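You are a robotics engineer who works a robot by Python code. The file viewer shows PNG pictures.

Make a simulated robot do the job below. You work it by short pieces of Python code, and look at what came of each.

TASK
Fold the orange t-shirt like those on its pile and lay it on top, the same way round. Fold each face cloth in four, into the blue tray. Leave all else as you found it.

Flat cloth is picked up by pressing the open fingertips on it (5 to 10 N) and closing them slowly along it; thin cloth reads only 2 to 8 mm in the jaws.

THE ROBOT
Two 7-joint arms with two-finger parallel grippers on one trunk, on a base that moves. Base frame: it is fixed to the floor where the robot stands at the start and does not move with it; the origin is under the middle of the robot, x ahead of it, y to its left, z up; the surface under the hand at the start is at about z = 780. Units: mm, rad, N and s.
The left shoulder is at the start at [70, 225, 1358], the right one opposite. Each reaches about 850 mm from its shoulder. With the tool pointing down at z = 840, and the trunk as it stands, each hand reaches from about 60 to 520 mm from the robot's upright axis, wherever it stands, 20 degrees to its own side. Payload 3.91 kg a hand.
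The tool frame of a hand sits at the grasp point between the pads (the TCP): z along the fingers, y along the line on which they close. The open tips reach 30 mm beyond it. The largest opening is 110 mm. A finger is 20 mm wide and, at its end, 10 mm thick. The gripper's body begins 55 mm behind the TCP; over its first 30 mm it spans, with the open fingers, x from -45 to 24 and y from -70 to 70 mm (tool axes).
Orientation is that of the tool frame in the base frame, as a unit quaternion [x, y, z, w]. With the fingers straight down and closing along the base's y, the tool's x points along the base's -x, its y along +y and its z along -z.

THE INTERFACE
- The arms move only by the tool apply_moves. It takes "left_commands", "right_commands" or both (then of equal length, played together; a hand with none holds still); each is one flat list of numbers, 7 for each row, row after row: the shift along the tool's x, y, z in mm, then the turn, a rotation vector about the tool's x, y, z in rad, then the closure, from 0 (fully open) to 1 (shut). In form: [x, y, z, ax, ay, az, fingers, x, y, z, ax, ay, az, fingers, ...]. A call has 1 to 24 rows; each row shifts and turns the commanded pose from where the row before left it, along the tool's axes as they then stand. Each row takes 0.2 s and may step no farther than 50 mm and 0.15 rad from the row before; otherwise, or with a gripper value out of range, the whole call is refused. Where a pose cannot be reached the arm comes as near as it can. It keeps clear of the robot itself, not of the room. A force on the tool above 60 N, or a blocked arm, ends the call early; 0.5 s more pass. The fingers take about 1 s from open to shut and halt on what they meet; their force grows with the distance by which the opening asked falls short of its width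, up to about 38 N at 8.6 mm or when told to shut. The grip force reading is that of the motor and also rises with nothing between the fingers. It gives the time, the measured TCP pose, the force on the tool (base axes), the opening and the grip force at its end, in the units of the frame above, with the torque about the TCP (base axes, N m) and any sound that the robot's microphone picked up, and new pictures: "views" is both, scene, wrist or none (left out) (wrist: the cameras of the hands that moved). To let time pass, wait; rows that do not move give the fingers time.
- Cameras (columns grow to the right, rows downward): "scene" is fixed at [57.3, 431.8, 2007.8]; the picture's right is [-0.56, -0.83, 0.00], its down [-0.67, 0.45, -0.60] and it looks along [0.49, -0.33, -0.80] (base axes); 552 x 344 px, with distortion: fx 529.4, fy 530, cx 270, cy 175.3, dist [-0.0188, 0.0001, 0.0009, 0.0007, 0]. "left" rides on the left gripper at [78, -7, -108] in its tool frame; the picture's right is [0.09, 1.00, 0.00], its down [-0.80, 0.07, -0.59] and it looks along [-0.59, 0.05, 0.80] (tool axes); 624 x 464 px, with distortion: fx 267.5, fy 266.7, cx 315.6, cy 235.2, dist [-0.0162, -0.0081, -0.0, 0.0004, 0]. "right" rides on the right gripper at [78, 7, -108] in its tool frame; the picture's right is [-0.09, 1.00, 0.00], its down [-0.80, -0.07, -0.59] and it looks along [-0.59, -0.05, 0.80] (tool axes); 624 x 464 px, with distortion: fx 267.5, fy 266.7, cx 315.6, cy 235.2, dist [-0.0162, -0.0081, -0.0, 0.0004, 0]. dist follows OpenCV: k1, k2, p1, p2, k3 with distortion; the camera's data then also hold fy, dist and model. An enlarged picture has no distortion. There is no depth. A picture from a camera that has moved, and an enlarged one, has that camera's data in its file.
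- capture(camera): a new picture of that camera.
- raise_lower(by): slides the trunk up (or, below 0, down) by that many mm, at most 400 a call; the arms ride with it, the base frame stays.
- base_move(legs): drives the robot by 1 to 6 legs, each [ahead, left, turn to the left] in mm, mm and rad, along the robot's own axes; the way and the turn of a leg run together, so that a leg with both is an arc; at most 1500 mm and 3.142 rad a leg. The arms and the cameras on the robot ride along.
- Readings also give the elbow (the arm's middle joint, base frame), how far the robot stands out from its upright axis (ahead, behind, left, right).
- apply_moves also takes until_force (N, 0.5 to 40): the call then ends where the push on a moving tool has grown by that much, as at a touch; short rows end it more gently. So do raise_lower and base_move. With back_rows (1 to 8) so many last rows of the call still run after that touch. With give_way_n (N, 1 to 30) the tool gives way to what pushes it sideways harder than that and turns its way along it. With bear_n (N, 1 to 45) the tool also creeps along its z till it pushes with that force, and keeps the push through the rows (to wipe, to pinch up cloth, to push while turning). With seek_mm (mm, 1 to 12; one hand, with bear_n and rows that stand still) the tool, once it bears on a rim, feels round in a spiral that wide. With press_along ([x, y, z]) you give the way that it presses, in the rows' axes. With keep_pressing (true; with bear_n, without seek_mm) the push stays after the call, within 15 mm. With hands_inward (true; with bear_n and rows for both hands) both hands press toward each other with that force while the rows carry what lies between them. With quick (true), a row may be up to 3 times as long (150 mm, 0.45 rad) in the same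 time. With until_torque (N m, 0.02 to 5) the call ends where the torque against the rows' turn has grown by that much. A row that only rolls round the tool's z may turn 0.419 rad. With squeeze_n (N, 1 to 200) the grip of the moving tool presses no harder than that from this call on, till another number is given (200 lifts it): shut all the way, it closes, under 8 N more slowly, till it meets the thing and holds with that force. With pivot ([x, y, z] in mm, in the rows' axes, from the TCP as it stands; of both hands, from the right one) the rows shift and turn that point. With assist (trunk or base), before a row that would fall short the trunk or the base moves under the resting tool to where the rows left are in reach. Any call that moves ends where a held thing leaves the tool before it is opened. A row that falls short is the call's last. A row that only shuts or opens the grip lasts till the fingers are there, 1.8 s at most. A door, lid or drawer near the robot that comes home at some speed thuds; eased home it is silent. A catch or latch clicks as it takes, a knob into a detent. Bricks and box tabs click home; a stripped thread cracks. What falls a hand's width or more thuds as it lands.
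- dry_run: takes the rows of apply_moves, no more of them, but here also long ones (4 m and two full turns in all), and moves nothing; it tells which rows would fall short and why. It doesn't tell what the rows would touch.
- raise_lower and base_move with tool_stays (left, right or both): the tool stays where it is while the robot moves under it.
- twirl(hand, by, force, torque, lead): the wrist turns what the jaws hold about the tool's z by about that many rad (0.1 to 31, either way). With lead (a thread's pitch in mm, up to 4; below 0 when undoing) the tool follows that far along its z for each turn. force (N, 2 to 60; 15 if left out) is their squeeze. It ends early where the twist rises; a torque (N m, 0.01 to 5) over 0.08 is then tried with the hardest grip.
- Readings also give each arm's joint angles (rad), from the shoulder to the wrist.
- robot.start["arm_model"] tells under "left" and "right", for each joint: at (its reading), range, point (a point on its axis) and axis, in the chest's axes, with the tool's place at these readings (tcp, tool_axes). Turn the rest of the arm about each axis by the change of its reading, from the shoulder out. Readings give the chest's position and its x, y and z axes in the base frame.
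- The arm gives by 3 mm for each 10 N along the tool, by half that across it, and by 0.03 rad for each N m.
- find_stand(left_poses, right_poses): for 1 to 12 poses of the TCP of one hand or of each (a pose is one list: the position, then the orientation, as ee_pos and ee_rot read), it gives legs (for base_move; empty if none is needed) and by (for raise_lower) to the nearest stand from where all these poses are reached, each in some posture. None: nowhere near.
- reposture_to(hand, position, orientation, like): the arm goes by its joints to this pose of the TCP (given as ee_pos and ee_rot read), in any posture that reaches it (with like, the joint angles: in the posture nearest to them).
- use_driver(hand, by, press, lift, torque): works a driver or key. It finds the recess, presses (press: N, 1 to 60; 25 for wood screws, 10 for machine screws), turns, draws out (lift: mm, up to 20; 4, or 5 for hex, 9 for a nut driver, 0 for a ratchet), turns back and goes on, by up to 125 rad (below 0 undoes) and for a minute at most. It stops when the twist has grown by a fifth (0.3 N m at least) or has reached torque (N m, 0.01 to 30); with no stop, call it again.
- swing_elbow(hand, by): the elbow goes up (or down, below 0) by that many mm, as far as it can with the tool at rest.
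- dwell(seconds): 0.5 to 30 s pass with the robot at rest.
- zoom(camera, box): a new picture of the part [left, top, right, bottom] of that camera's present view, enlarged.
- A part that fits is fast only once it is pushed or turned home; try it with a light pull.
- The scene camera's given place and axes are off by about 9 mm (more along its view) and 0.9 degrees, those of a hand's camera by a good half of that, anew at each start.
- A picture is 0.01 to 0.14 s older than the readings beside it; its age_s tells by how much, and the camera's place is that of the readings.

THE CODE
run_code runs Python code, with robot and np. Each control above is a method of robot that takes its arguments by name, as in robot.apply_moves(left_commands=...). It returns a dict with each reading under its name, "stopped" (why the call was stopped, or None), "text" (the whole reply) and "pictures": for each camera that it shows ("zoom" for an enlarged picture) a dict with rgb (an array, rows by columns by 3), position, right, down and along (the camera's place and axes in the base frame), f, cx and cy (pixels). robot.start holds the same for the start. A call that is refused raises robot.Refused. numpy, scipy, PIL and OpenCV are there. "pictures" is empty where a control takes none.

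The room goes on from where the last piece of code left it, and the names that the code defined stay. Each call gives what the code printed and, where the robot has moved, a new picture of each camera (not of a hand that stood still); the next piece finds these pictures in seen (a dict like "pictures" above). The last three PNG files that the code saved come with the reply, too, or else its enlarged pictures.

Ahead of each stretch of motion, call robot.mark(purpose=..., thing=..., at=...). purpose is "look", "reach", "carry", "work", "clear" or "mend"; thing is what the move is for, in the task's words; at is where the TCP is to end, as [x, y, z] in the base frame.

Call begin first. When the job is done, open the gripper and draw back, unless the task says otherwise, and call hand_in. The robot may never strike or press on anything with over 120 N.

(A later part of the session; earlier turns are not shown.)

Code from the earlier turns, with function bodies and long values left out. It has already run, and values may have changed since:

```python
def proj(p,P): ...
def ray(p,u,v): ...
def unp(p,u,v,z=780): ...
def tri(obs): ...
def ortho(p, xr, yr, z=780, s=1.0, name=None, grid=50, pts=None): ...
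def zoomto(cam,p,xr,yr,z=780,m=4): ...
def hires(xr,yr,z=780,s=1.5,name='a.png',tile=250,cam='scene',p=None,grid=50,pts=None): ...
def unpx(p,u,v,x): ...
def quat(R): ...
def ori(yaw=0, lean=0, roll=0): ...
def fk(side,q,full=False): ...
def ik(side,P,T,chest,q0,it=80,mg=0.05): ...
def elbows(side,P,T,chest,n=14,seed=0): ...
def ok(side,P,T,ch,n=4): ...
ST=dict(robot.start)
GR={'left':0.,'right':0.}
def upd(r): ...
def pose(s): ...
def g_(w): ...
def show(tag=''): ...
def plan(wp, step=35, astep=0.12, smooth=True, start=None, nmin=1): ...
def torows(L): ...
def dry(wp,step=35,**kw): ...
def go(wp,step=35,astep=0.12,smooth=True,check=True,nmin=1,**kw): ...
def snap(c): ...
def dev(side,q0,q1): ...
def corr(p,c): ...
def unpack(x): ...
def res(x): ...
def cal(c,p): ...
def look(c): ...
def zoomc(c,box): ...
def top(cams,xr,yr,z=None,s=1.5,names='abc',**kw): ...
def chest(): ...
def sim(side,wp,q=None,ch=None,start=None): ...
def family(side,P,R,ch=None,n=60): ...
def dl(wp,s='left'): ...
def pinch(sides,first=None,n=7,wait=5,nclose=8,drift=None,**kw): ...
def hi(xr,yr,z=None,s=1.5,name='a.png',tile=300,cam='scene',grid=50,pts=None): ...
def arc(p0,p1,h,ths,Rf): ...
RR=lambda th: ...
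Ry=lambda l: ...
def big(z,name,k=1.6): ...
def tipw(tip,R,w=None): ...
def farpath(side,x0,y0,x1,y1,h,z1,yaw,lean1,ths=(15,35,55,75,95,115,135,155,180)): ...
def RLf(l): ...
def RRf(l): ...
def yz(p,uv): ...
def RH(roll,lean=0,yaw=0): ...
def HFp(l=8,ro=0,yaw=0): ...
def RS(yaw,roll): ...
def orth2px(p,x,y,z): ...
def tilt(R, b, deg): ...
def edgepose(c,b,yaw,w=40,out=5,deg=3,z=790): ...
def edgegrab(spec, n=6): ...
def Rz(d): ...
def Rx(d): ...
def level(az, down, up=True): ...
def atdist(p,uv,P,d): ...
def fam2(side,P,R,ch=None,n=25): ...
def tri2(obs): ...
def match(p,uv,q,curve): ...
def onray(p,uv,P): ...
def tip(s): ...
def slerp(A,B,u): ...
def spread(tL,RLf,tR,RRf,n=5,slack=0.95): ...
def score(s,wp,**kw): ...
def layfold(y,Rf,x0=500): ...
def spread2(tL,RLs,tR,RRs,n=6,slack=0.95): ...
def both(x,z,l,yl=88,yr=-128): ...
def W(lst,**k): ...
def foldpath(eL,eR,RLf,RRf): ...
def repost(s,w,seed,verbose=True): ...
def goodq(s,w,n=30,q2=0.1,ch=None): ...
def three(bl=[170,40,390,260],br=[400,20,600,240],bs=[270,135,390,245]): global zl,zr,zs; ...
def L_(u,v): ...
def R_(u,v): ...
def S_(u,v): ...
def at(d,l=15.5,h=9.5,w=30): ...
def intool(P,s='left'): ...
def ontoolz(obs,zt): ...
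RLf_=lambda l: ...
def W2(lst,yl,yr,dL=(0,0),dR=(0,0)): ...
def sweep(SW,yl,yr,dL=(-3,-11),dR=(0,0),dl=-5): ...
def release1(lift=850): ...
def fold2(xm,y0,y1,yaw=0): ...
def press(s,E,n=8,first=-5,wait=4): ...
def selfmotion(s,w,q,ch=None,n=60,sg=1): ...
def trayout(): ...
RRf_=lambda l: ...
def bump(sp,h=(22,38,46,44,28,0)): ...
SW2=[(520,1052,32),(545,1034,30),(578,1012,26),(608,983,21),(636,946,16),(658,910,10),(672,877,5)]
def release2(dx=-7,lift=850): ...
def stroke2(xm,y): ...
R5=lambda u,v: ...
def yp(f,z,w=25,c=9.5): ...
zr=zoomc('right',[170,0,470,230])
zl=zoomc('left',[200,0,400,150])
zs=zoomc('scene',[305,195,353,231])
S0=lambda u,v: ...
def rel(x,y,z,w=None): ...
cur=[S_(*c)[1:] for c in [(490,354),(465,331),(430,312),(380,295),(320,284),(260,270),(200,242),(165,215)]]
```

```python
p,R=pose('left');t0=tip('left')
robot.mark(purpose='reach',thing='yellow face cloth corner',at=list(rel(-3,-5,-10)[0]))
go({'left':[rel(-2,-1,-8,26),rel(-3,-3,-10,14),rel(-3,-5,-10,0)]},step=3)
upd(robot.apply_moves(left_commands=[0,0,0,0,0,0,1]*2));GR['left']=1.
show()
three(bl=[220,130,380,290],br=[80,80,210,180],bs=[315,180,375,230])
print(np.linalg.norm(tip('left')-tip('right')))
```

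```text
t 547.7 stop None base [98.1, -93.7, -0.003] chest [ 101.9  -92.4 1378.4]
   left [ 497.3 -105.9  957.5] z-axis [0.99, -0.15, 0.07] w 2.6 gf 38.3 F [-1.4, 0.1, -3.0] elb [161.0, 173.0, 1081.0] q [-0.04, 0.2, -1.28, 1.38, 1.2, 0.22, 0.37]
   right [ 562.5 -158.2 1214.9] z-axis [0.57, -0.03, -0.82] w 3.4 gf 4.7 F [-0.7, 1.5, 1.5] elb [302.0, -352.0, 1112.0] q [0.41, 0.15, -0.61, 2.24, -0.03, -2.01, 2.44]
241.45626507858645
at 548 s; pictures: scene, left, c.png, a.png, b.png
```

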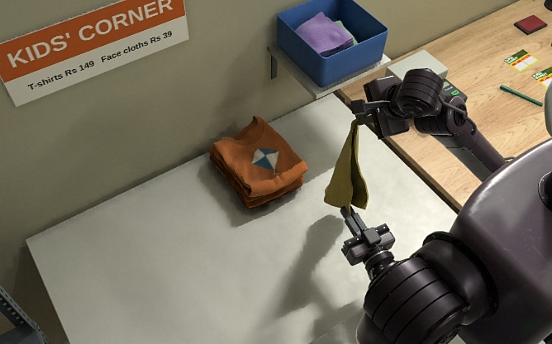

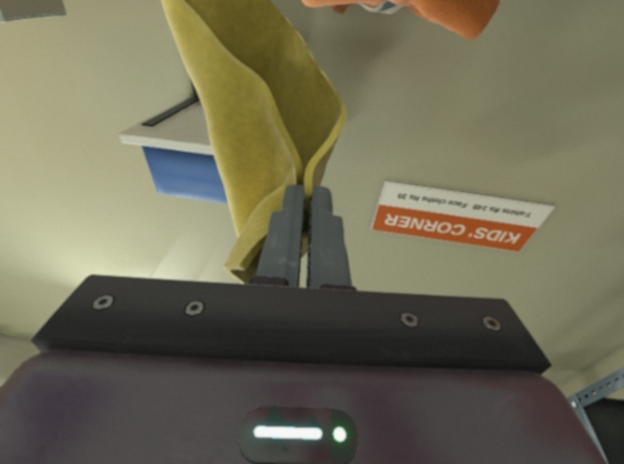

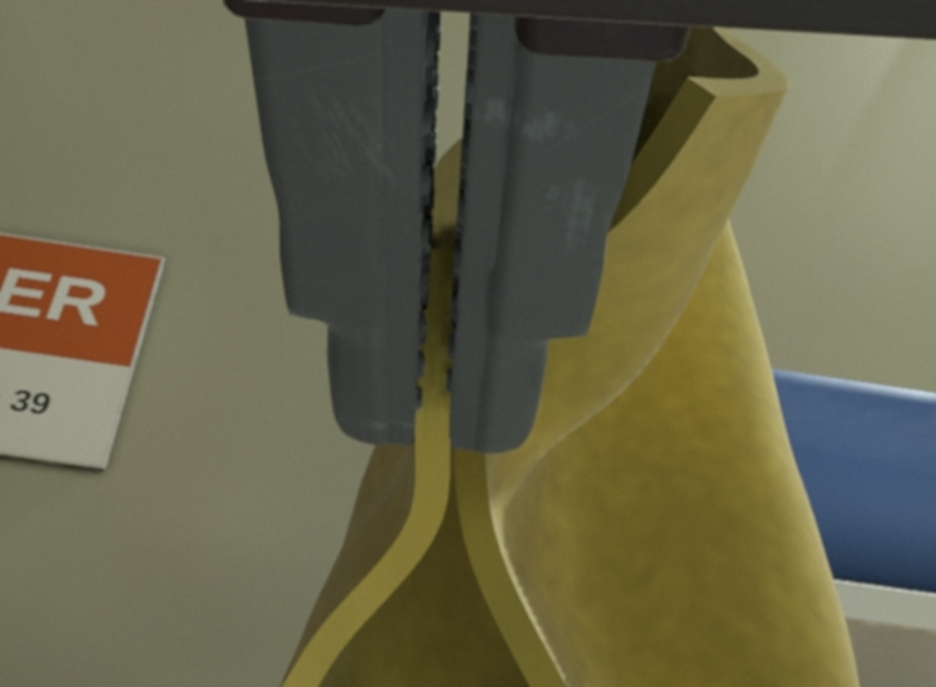

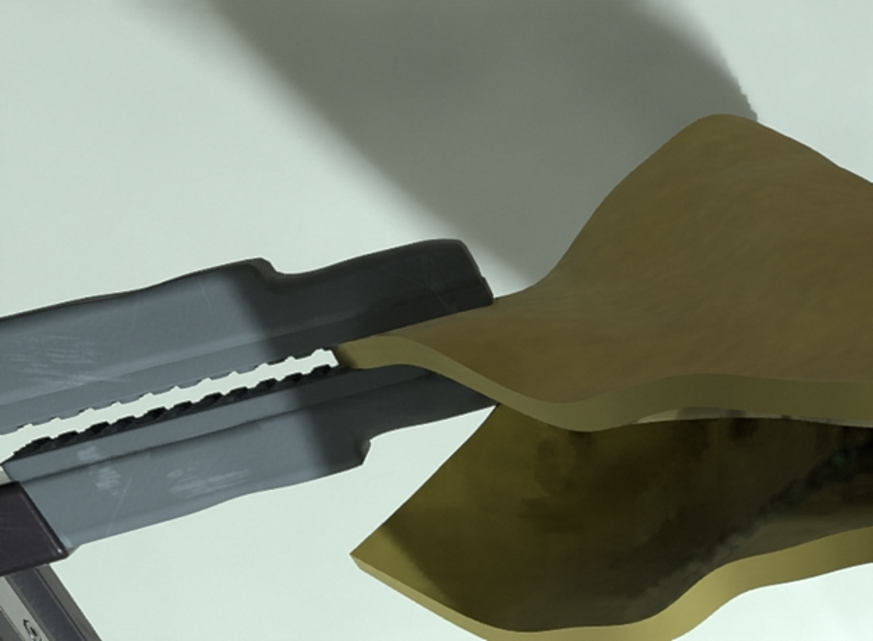

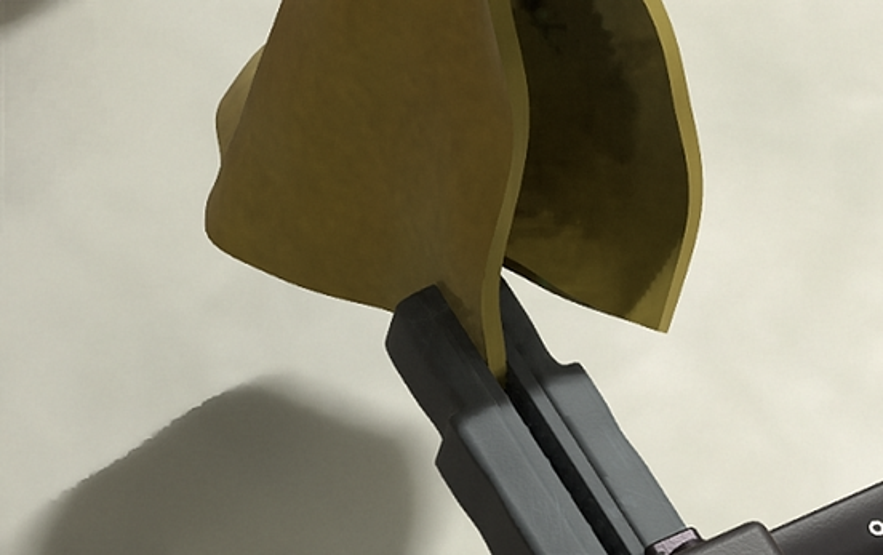

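```python
yl,yr=96,-142
sp=spread2([492,yl,1050],[RLf_(28)],[496,yr,1065],[RRf_(34)])
wb=bump(sp,h=(8,16,22,22,14,0))
for a,b in zip(wb['left'],wb['right']):
    ta,tb=a[0]+30*a[1][:,2],b[0]+30*b[1][:,2];print(np.round(ta),np.round(tb),round(np.linalg.norm(ta-tb)))
print(dry(wb,step=30,astep=.1))
print(sim('left',wb['left']));print(sim('right',wb['right']))
```

```text
[519. -68. 976.] [ 567. -164. 1185.] 235
[513. -29. 995.] [ 554. -166. 1175.] 230
[ 507.    7. 1015.] [ 540. -165. 1161.] 228
[ 501.   40. 1032.] [ 526. -161. 1139.] 229
[ 496.   70. 1043.] [ 511. -154. 1106.] 233
[ 492.   96. 1050.] [ 496. -142. 1065.] 239
every row is in reach
[(array([ 497.3, -105.9,  957.5]), array([-0. ,  0.2, -1.3,  1.4,  1.2,  0.2,  0.4]), np.float64(0.016303042806785958), array([ 162.3,  171.3, 1081.4])), (array([495.2, -92.8, 962.9]), array([-0. ,  0.3, -1.3,  1.5,  1.2,  0.1,  0.3]), np.float64(0.011063043864453101), array([ 164.6,  200.7, 1086.9])), (array([493.3, -79.9, 968.7]), array([-0. ,  0.4, -1.3,  1.6,  1.1,  0.1,  0.2]), np.float64(0.008255691351651166), array([ 167.2,  227.8, 1094.8])), (array([491.5, -67.2, 974.9]), array([-0. ,  0.5, -1.3,  1.7,  1.1, -0. ,  0.2]), np.float64(0.006766886169528725), array([ 170. ,  252.7, 1104.6])), (array([489.9, -54.7, 981.5]), array([-0. ,  0.6, -1.3,  1.8,  1. , -0.1,  0.1]), np.float64(0.006230091640594967), array([ 173.1,  275.9, 1116.3])), (array([488.4, -42.5, 988.7]), array([ 0. ,  0.7, -1.3,  1.9,  1. , -0.2,  0. ]), np.float64(0.0062782628275601165), array([ 176.4,  297.6, 1129.6])), (array([487. , -30.4, 996.3]), array([ 0. ,  0.7, -1.3,  2. ,  1. , -0.2,  0. ]), np.float64(0.006568932571363914), array([ 179.7,  317.6, 1144.4])), (array([ 485.7,  -18.5, 1004.1]), array([ 0. ,  0.8, -1.3,  2.1,  0.9, -0.3, -0. ]), np.float64(0.0076278557078827795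), array([ 183.1,  336. , 1160.5])), (array([ 484.5,   -6.8, 1012.2]), array([ 0.1,  0.9, -1.3,  2.1,  0.9, -0.4, -0.1]), np.float64(0.010910925236917656), array([ 186.8,  353.2, 1178.5])), (array([ 483.4,    4.7, 1020.6]), array([ 0.1,  1. , -1.3,  2.2,  0.8, -0.5, -0.1]), np.float64(0.016818281798626628), array([ 190.5,  368.9, 1197.8])), (array([ 482.4,   16.3, 1028.9]), array([ 0.1,  1.1, -1.3,  2.3,  0.7, -0.6, -0.1]), np.float64(0.02997369670036878), array([ 194. ,  383.1, 1218.7])), (array([ 481.5,   28.1, 1037.2]), array([ 0.2,  1.1, -1.3,  2.3,  0.6, -0.7, -0. ]), np.float64(0.07476609364806584), array([ 197.7,  396.3, 1242.5])), (array([ 480.7,   40.1, 1045.5]), array([ 0.2,  1.2, -1.2,  2.4,  0.4, -0.7,  0.1]), np.float64(0.16902703363410818), array([ 200.7,  407.5, 1267.6])), (array([ 480. ,   51.4, 1052.7]), array([ 0.3,  1.3, -1.2,  2.4,  0.1, -0.8,  0.2]), np.float64(0.019352671182305124), array([ 203.5,  415.2, 1290.2])), (array([ 479.4,   62.2, 1059. ]), array([ 0.4,  1.3, -1.1,  2.5, -0.2, -0.8,  0.4]), np.float64(0.02879257942473502), array([ 207.9,  418.7, 1304.5])), (array([ 478.9,   72.4, 1064.5]), array([ 0.5,  1.3, -1. ,  2.5, -0.5, -0.8,  0.6]), np.float64(0.031736724564137044), array([ 217.3,  417.6, 1305.8])), (array([ 478.5,   81.5, 1069.1]), array([ 0.6,  1.3, -1. ,  2.5, -0.9, -0.8,  0.8]), np.float64(0.02462134632845836), array([ 233.6,  411.8, 1296.4])), (array([ 478.2,   89.9, 1073.2]), array([ 0.6,  1.2, -0.9,  2.4, -1.2, -0.8,  1. ]), np.float64(0.07744520830402188), array([ 254.8,  402. , 1284. ])), (array([ 477.9,   97.6, 1076.5]), array([ 0.7,  1.1, -0.9,  2.4, -1.4, -0.8,  1.1]), np.float64(0.037406091071567414), array([ 278.5,  389.3, 1273.6]))]
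[(array([ 562.5, -158.2, 1214.9]), array([ 0.4,  0.2, -0.6,  2.2, -0. , -2. ,  2.4]), np.float64(0.026146186452774244), array([ 304.3, -353.1, 1112.1])), (array([ 550.4, -163.8, 1209.3]), array([ 0.4,  0.2, -0.6,  2.3, -0. , -2. ,  2.4]), np.float64(0.003888731801728947), array([ 288.3, -358. , 1105.1])), (array([ 538.7, -166.3, 1201.2]), array([ 0.3,  0.2, -0.6,  2.3, -0. , -2. ,  2.4]), np.float64(0.003457408287522797), array([ 272.1, -364. , 1099.5])), (array([ 528.1, -166.2, 1191.3]), array([ 0.2,  0.2, -0.6,  2.4, -0. , -1.9,  2.3]), np.float64(0.003017262786203118), array([ 257.2, -371. , 1095.6])), (array([ 519.2, -165.4, 1180.1]), array([ 0.2,  0.2, -0.6,  2.4, -0. , -1.9,  2.3]), np.float64(0.003160670975443487), array([ 243.1, -379.2, 1093.1])), (array([ 511.7, -163.4, 1167.9]), array([ 0.2,  0.3, -0.6,  2.4, -0. , -1.9,  2.4]), np.float64(0.004223656125842514), array([ 230.8, -388.2, 1092.2])), (array([ 505.1, -161.1, 1155.2]), array([ 0.1,  0.3, -0.6,  2.4, -0. , -1.8,  2.4]), np.float64(0.005690398295227977), array([ 220.3, -397.8, 1092.5])), (array([ 499.3, -158.5, 1142.2]), array([ 0.1,  0.3, -0.7,  2.4, -0.1, -1.8,  2.4]), np.float64(0.007917603391072168), array([ 211.8, -407.9, 1094. ])), (array([ 493.9, -155.6, 1129.2]), array([ 0.1,  0.4, -0.7,  2.4, -0.1, -1.7,  2.4]), np.float64(0.010406827361772255), array([ 205.1, -418.1, 1096.5])), (array([ 488.7, -152.5, 1116.1]), array([ 0.1,  0.4, -0.7,  2.4, -0.1, -1.7,  2.5]), np.float64(0.015025890595384611), array([ 201.1, -428.6, 1099.9])), (array([ 483.9, -148.9, 1102.9]), array([ 0.1,  0.5, -0.7,  2.4, -0.1, -1.6,  2.5]), np.float64(0.019660427943324232), array([ 199.4, -439.1, 1104. ])), (array([ 479.3, -145.1, 1089.7]), array([ 0.1,  0.5, -0.8,  2.4, -0.1, -1.6,  2.5]), np.float64(0.02536801447435707),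 array([ 200.2, -449.2, 1108.7]))]
at 548 s; pictures: scene
```

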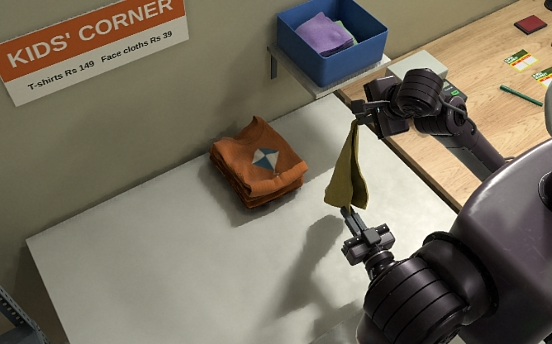

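```python
robot.mark(purpose='work',thing='yellow face cloth',at=list(wb['left'][-1][0]))
go(wb,step=30,astep=.1)
show()
zs=zoomc('scene',[230,150,400,300]);big(zs,'b.png',1.6)
```

```text
t 553.1 stop None base [98.1, -93.7, -0.003] chest [ 102.   -91.3 1378. ]
   left [ 477.4   97.2 1076.4] z-axis [0.47, -0.06, -0.88] w 2.6 gf 38.4 F [1.2, -1.6, -1.8] elb [285.0, 392.0, 1280.0] q [0.79, 1.1, -1.01, 2.43, -1.44, -0.77, 1.11]
   right [ 479.6 -144.3 1089.3] z-axis [0.56, 0.1, -0.82] w 3.4 gf 5.2 F [-1.1, 0.6, 0.9] elb [201.0, -452.0, 1111.0] q [0.08, 0.51, -0.8, 2.39, -0.07, -1.6, 2.55]
at 553 s; pictures: scene, right, left, b.png
```

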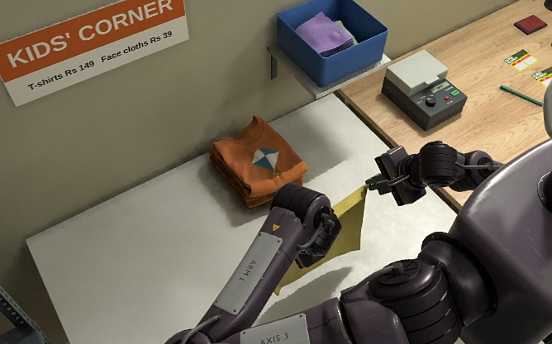

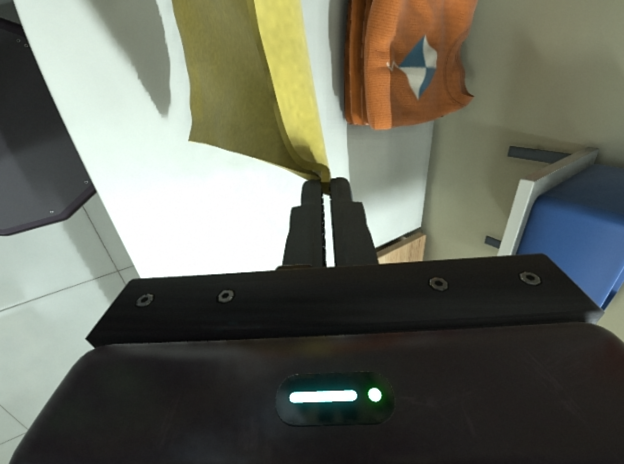

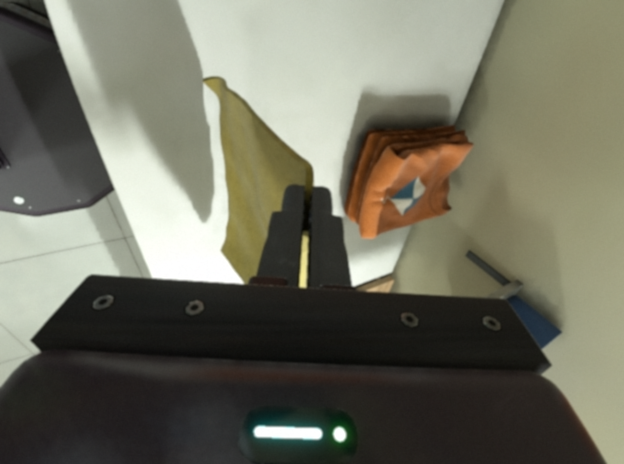

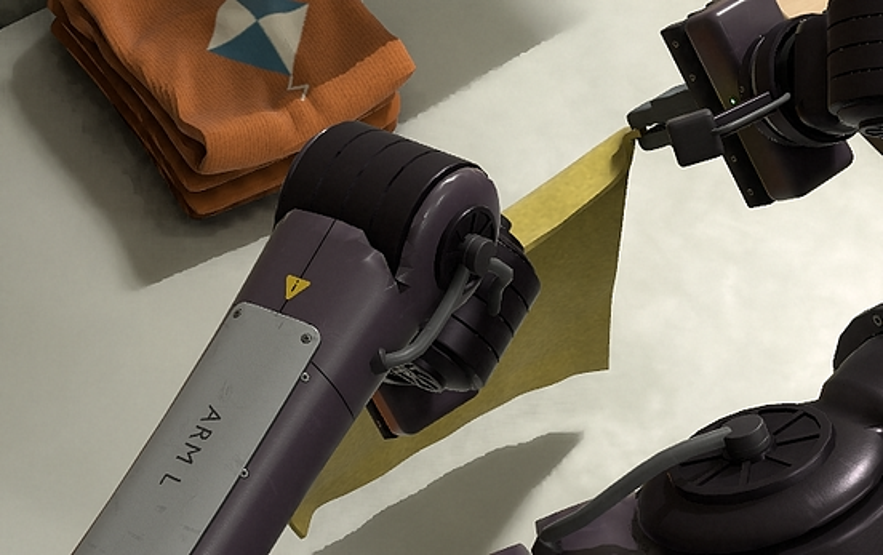

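```python
three(bl=[170,50,330,290],br=[150,0,380,200],bs=[260,170,380,305])
```

```text
at 554 s; pictures: c.png, a.png, b.png
```

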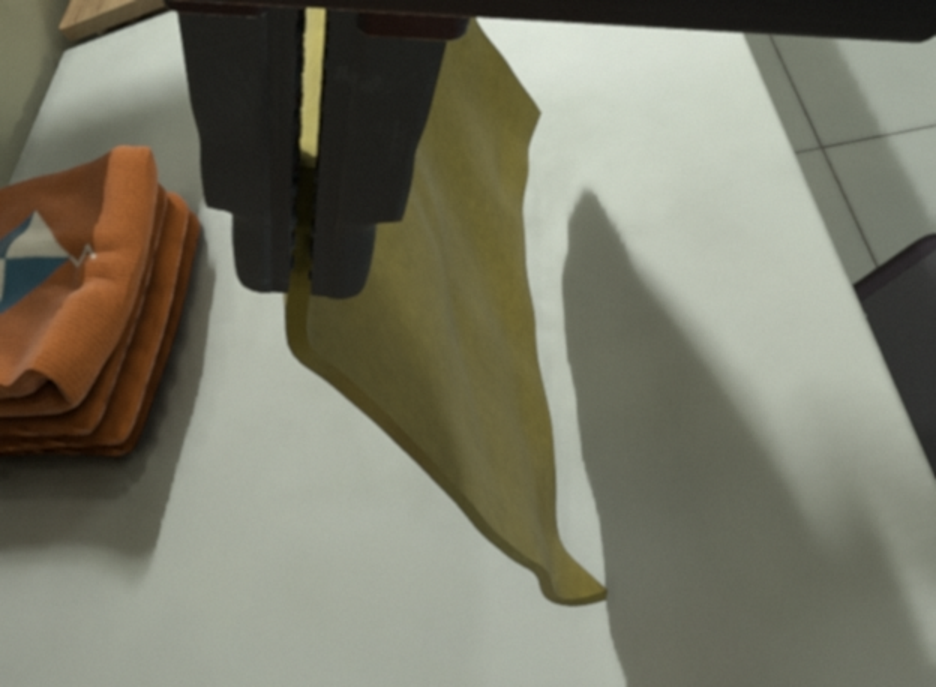

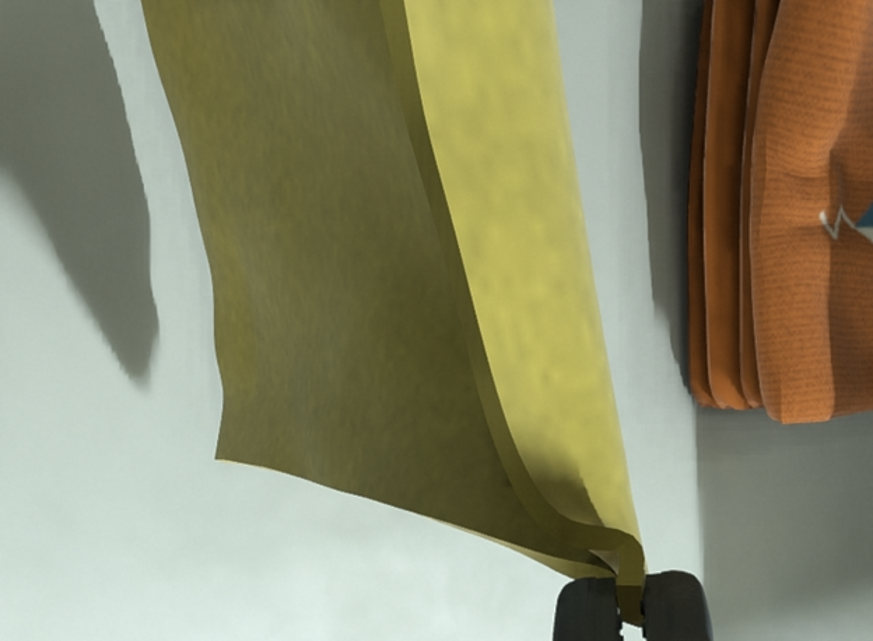

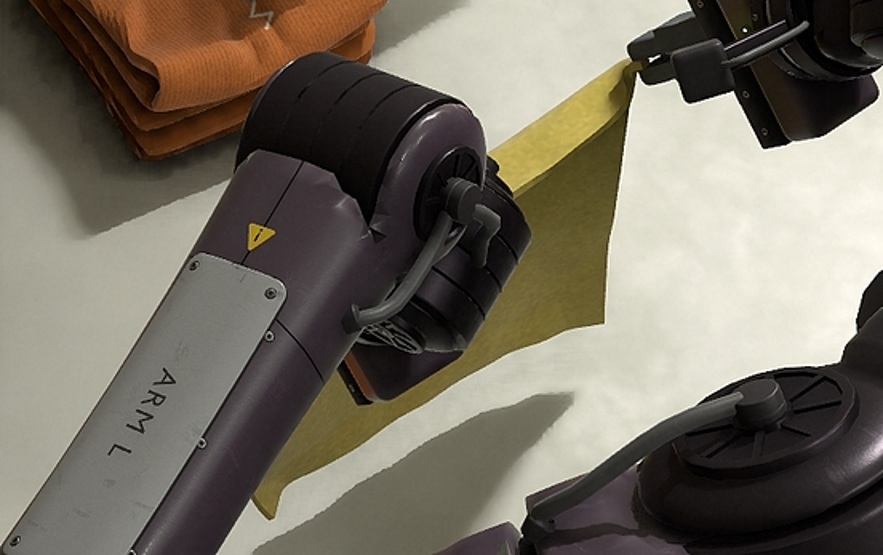

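```python
for nm,o in (('BR',[R_(217,459),S_(604,323),L_(541,112)]),('BL',[L_(606,594),S_(272,518)])):
    P,e=tri2(o);print(nm,np.round(P,1),e)
print(tip('left'),tip('right'))
```

```text
BR [ 468.4 -132.5  823.9] [2.9, 2.9, 2.2]
BL [477.3 111.  820.1] [4.7, 2.7]
[ 491.5   95.5 1050. ] [ 496.3 -141.3 1064.6]
at 554 s; pictures: none, as the robot has not moved
```

```python
wp=sweep(SW2,yl,yr,dL=(-6,-15),dR=(0,-4))
print(dry(wp,step=44,astep=.14))
robot.mark(purpose='work',thing='yellow face cloth',at=list(wp['right'][-1][0]))
go(wp,step=44,astep=.14)
show()
top(['left','right'],(480,760),(-220,180),s=2)
hi((480,760),(-220,180),s=2,name='c.png')
```

```text
every row is in reach
 t 556.7 stop None base [98.1, -93.7, -0.003] chest [ 104.7  -91.  1378.5]
   left [663.   97.9 897.9] z-axis [0.09, -0.05, -0.99] w 2.6 gf 37.9 F [0.3, -2.5, -3.3] elb [399.0, 260.0, 1234.0] q [0.99, 0.5, -1.26, 1.05, -1.19, -0.42, 0.35]
   right [ 671.6 -145.7  902.9] z-axis [0.09, 0.1, -0.99] w 3.1 gf 5.2 F [-1.7, -0.3, -0.1] elb [304.0, -266.0, 1115.0] q [0.41, -0.16, -0.21, 1.13, -0.12, -1.44, 1.93]
at 557 s; pictures: scene, right, left, a.png, b.png, c.png
```

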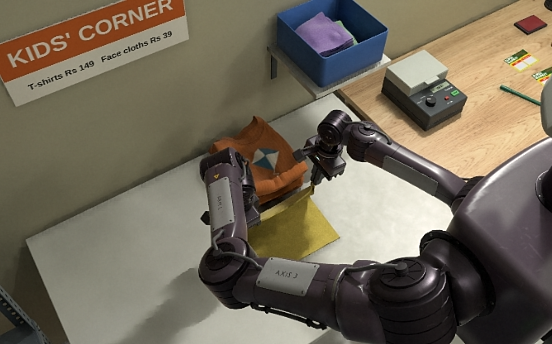

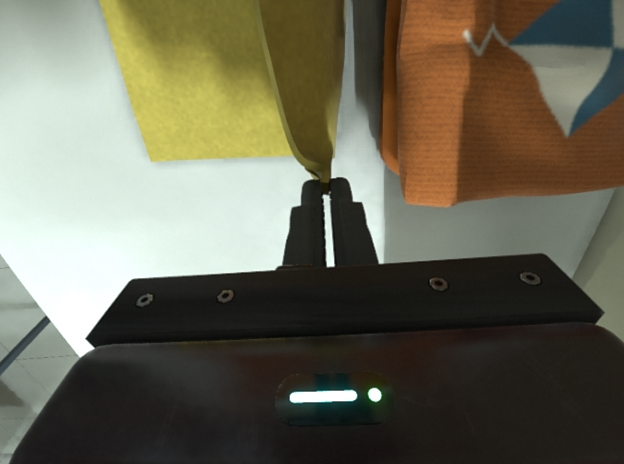

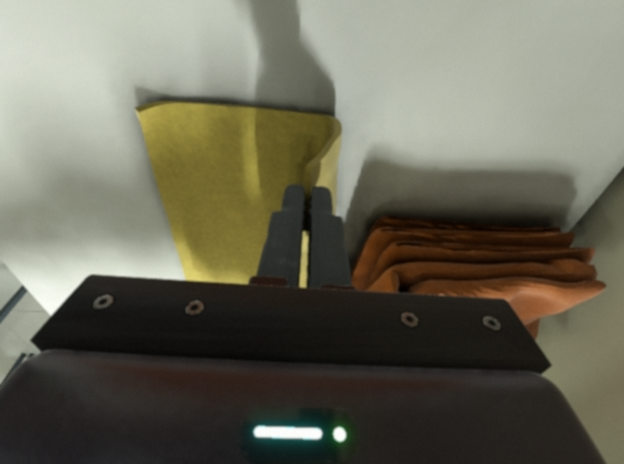

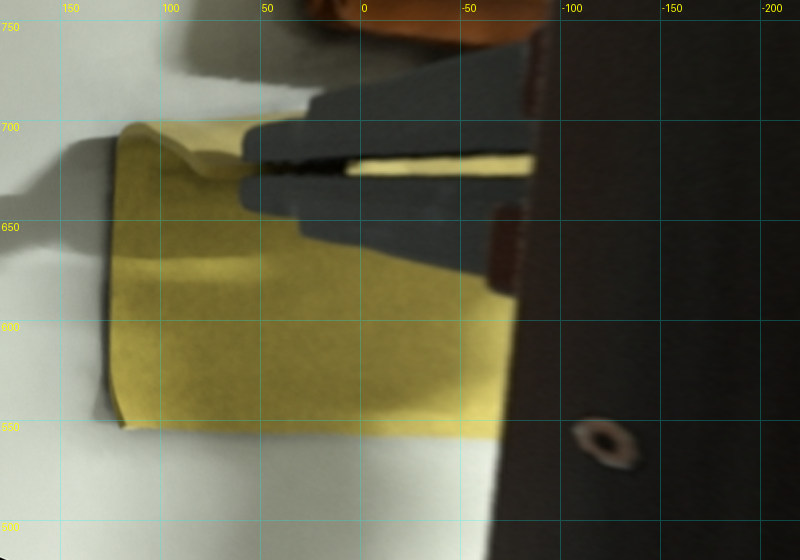

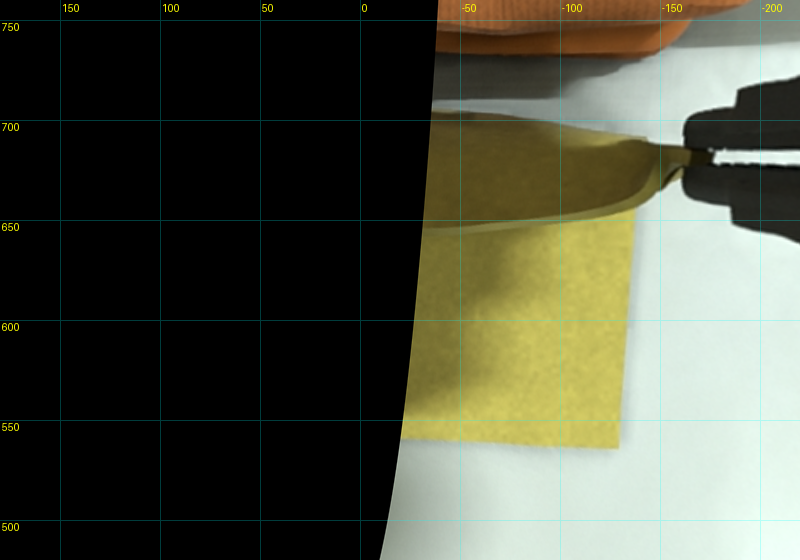

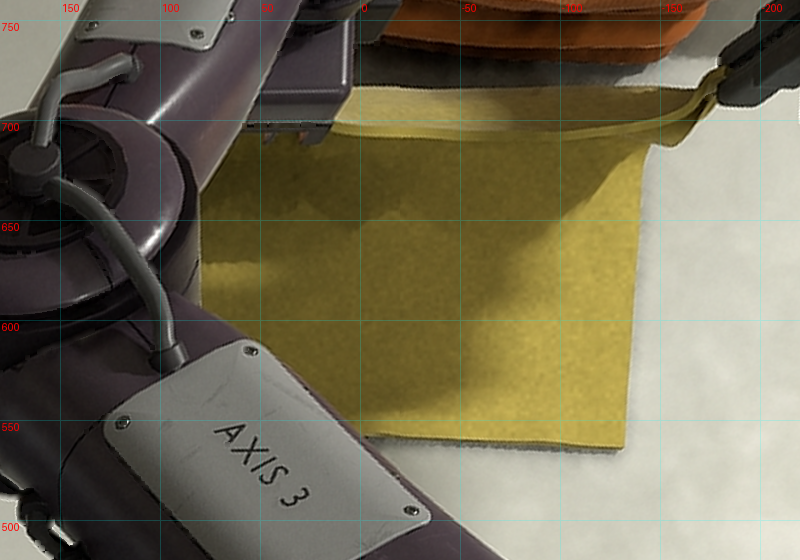

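```python
z=zoomc('left',[115,70,215,150]);big(z,'a.png',1.4)
```

```text
at 557 s; pictures: a.png
```

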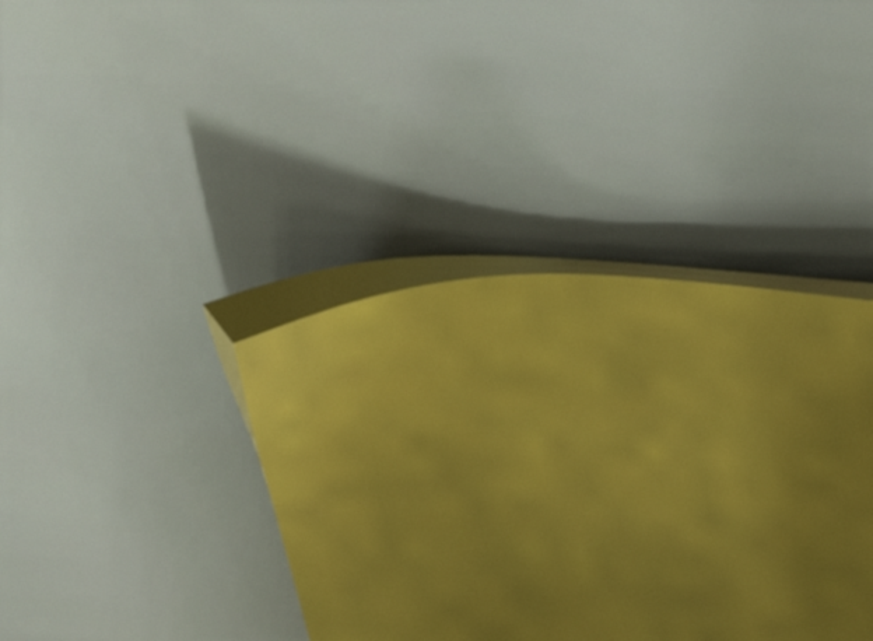

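```python
wp=foldpath((546+33,114),(536+22,-124),RLf_,RRf_)
print(dry(wp,step=20))
robot.mark(purpose='work',thing='yellow face cloth',at=list(wp['right'][-1][0]))
go(wp,step=20)
show()
top(['left','right'],(480,760),(-220,180),z=788,s=2)
hi((480,760),(-220,180),z=788,s=2,name='c.png')
```

```text
every row is in reach
 t 559.6 stop None base [98.1, -93.7, -0.003] chest [ 102.4  -90.9 1378.5]
   left [565.4 115.8 825.2] z-axis [0.47, -0.05, -0.88] w 2.6 gf 37.7 F [-2.9, -1.7, -0.9] elb [298.0, 348.0, 1213.0] q [0.65, 0.86, -1.49, 1.59, -0.28, -0.67, 0.14]
   right [ 542.5 -125.7  825.5] z-axis [0.46, 0.11, -0.88] w 3.4 gf 5.6 F [-0.5, 0.8, 2.3] elb [182.0, -368.0, 1083.0] q [0.0, 0.21, -0.75, 1.52, 0.18, -0.94, 2.18]
at 560 s; pictures: scene, right, left, a.png, b.png, c.png
```

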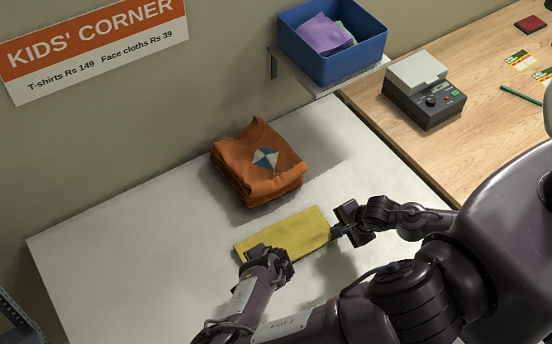

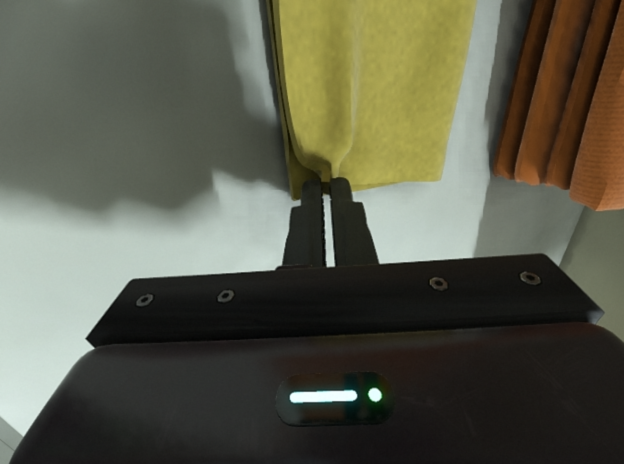

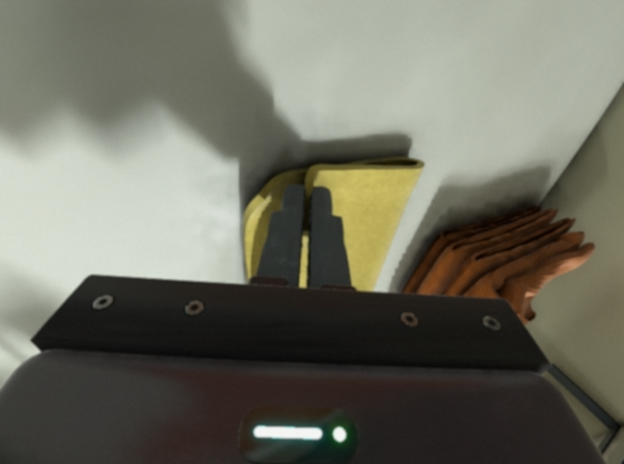

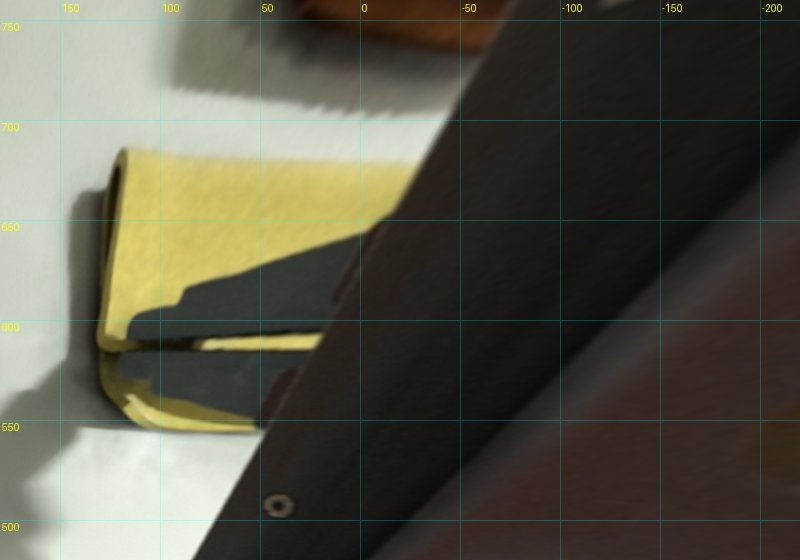

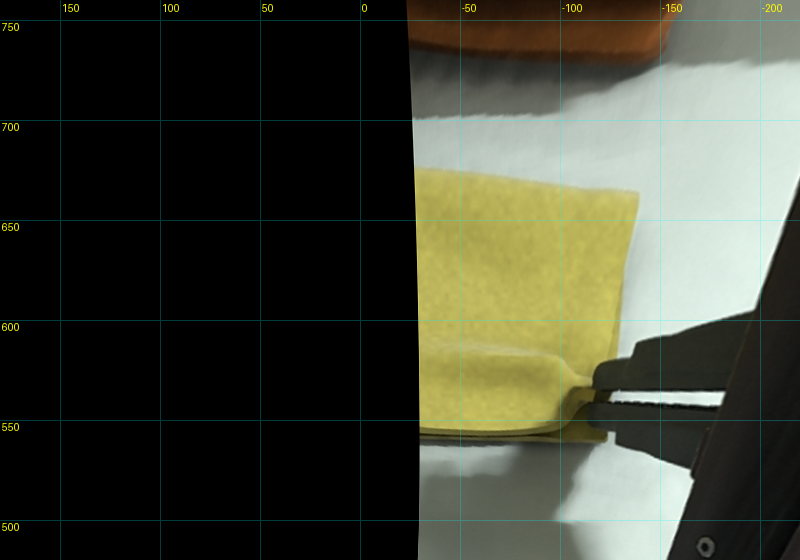

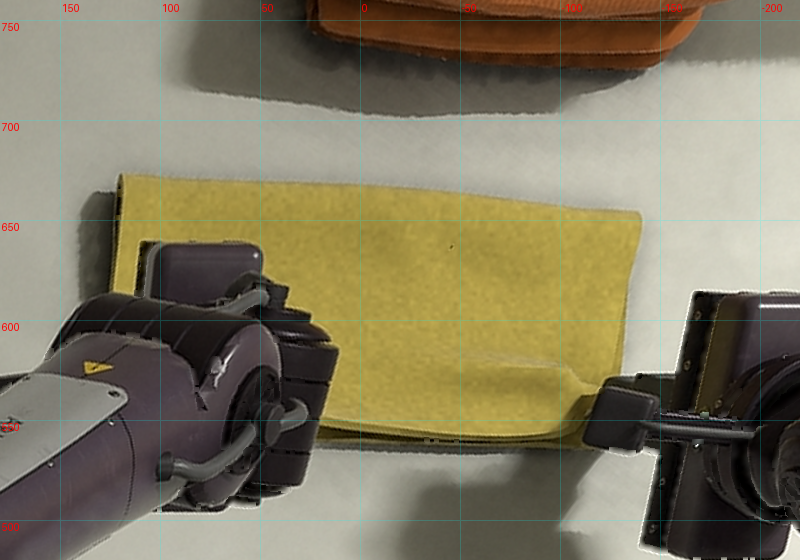

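```python
wp=release2(0)
wp={s:wp[s][1:] for s in wp}
print(dry(wp,step=12,astep=.06))
robot.mark(purpose='clear',thing='yellow face cloth',at=list(wp['right'][-1][0]))
go(wp,step=12,astep=.06)
show()
top(['left','right'],(480,760),(-220,180),z=788,s=2)
hi((480,760),(-220,180),z=788,s=2,name='c.png')
```

```text
every row is in reach
 t 562.8 stop None base [98.1, -93.7, -0.003] chest [ 102.3  -90.8 1378.5]
   left [515.3 115.  877.7] z-axis [0.29, -0.03, -0.96] w 36.7 gf 0.0 F [-2.2, -1.3, -0.3] elb [291.0, 365.0, 1232.0] q [0.66, 0.95, -1.33, 1.81, -0.8, -0.73, 0.45]
   right [ 492.3 -124.6  878. ] z-axis [0.29, 0.06, -0.95] w 34.3 gf 0.1 F [0.3, 0.7, 0.3] elb [160.0, -370.0, 1083.0] q [-0.08, 0.22, -0.72, 1.76, 0.16, -1.29, 2.15]
at 563 s; pictures: scene, right, left, a.png, b.png, c.png
```

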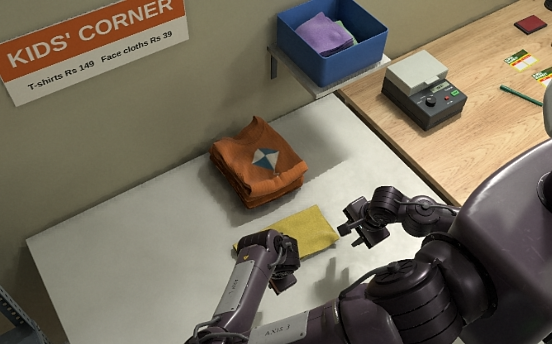

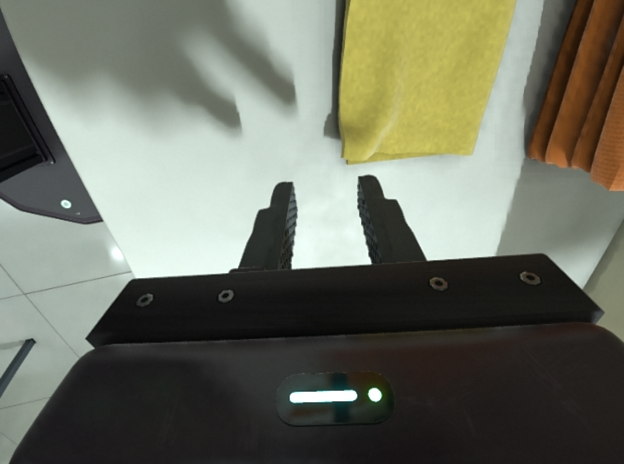

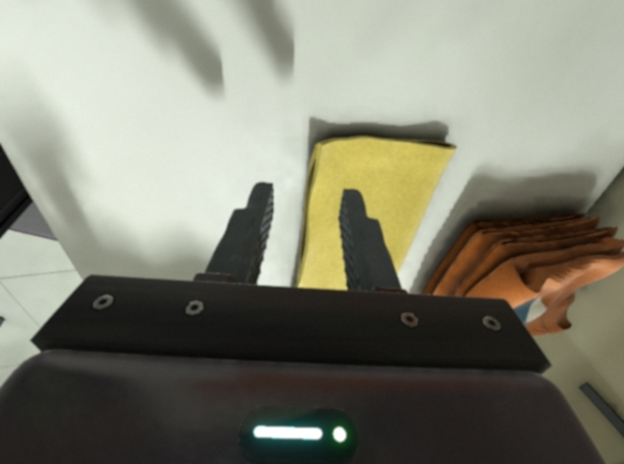

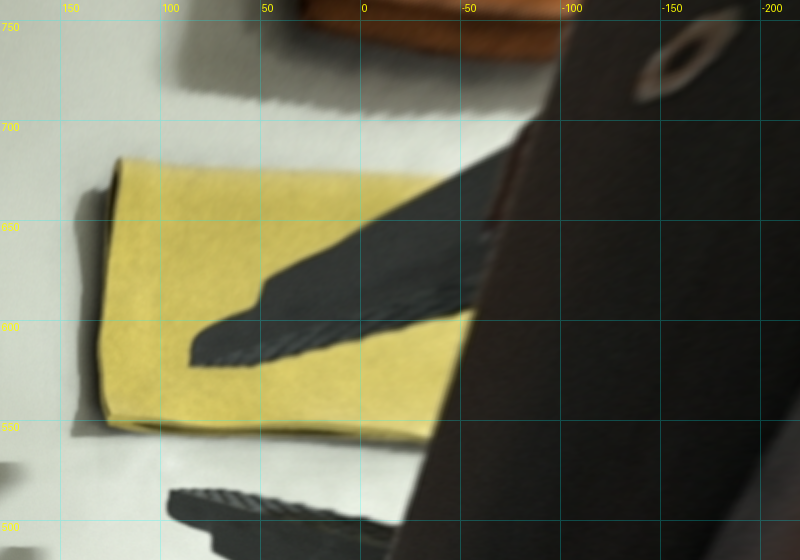

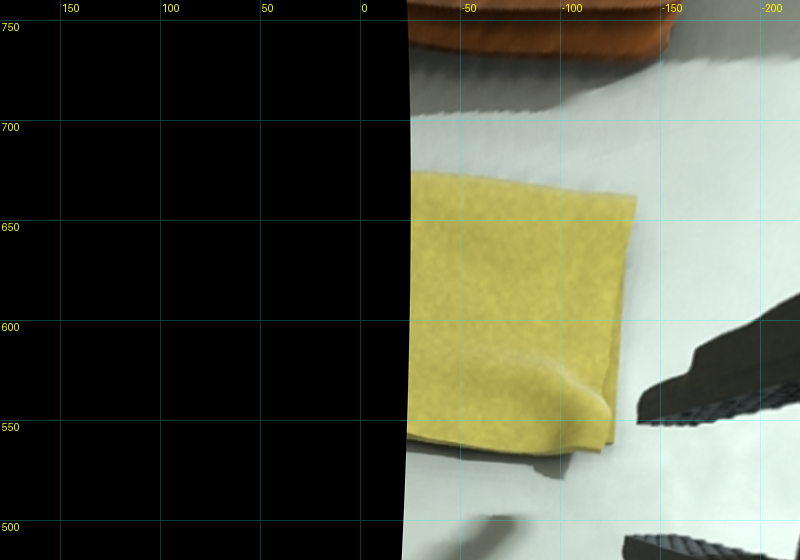

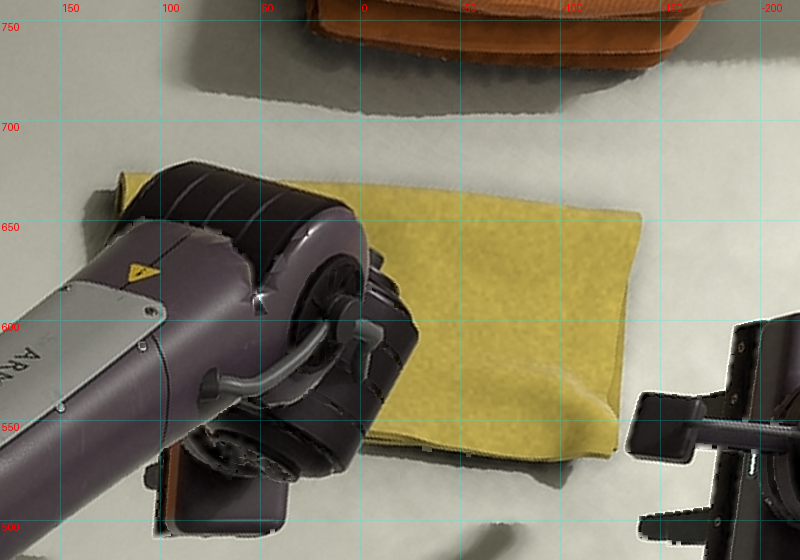

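```python
xm,yedge=610,127
E,bb=edgepose((xm,yedge),(-.06,-1),-4,36,5,4,793)
Eu=(E[0]+[0,0,24],E[1],E[2])
wp={'left':[tipw([560,110,852],ori(-47,8),36),Eu],'right':[tipw([520,-230,885],ori(-45,16),40),tipw([570,-335,905],ori(0,16),44)]}
print(dry(wp))
robot.mark(purpose='reach',thing='yellow face cloth',at=list(E[0]))
go(wp)
show()
top(['left'],(500,720),(-20,200),z=788,s=3)
hi((480,760),(-220,180),z=788,s=2,name='c.png')
print(tip('left'))
```

```text
every row is in reach
 t 566.7 stop None base [98.1, -93.7, -0.003] chest [ 103.5  -91.8 1377.9]
   left [610.2 114.7 847.3] z-axis [-0.0, -0.06, -1.0] w 36.7 gf 0.1 F [-0.3, -0.5, -3.0] elb [359.0, 265.0, 1186.0] q [0.74, 0.51, -0.99, 1.04, -1.22, -0.57, 1.7]
   right [ 562.2 -335.3  932.7] z-axis [0.27, 0.0, -0.96] w 43.4 gf 0.0 F [-0.5, 0.9, -0.1] elb [175.0, -339.0, 1078.0] q [-0.04, 0.06, 0.18, 1.79, -0.96, -1.43, 0.8]
[610.2 112.8 817.4]
at 567 s; pictures: scene, right, left, a.png, c.png
```

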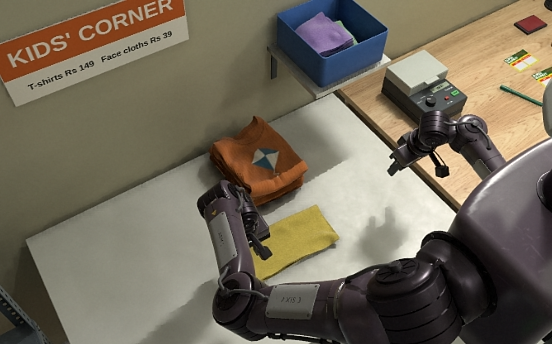

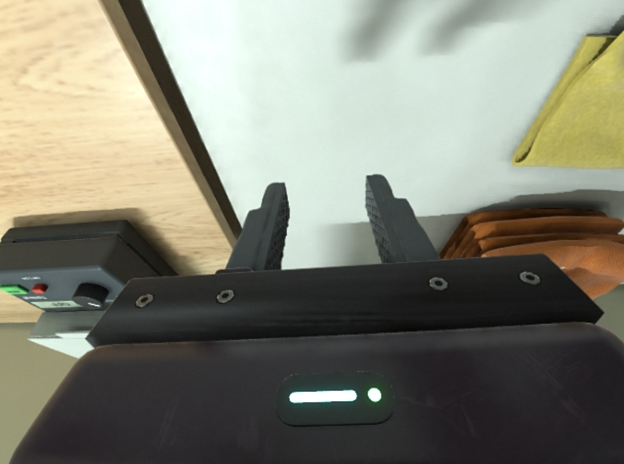

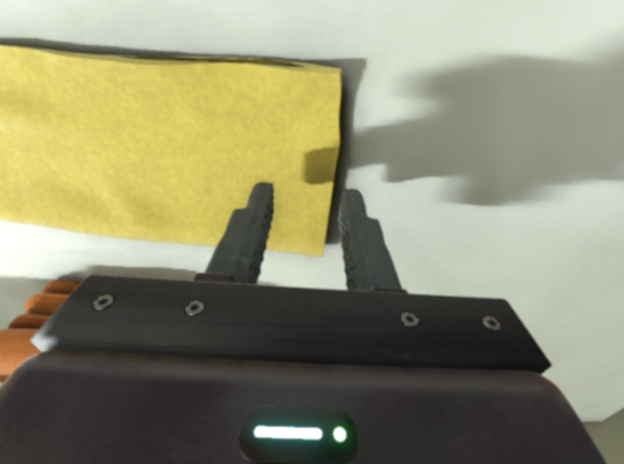

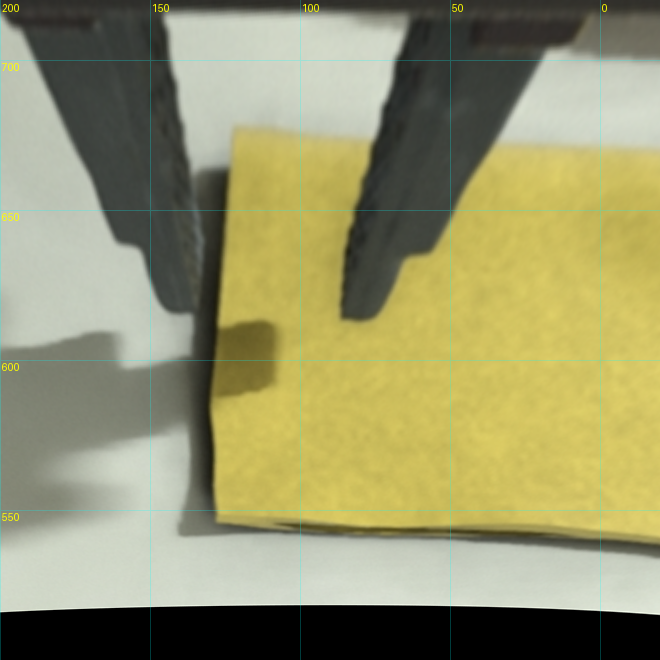

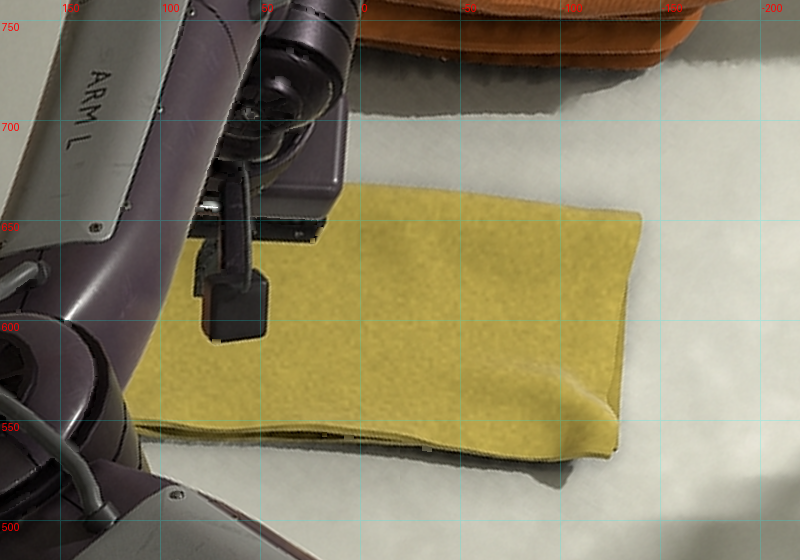

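```python
robot.mark(purpose='reach',thing='yellow face cloth',at=list(E[0]))
press('left',E,n=7);print(tip('left'),ST['left_contact_force'])
pinch(['left'],drift={'left':bb*17},wait=0,nclose=5,n=6)
show();print(tip('left'))
z=zoomc('left',[220,110,400,290]);big(z,'a.png',1.4)
```

```text
[609.5 110.9 783.2] [-3.0, 1.7, 8.0]
 t 570.6 stop None base [98.1, -93.7, -0.001] chest [ 102.3  -92.  1378. ]
   left [609.2  97.2 814.7] z-axis [-0.0, -0.08, -1.0] w 6.5 gf 30.3 F [-0.2, 0.9, 5.4] elb [362.0, 243.0, 1176.0] q [0.72, 0.44, -1.01, 0.92, -1.12, -0.56, 1.62]
   right [ 561.8 -335.4  932.8] z-axis [0.27, 0.0, -0.96] w 43.4 gf 0.1 F [-0.1, 0.8, 0.3] elb [175.0, -340.0, 1078.0] q [-0.04, 0.06, 0.18, 1.79, -0.96, -1.43, 0.8]
[609.1  94.8 784.8]
at 571 s; pictures: scene, left, a.png
```

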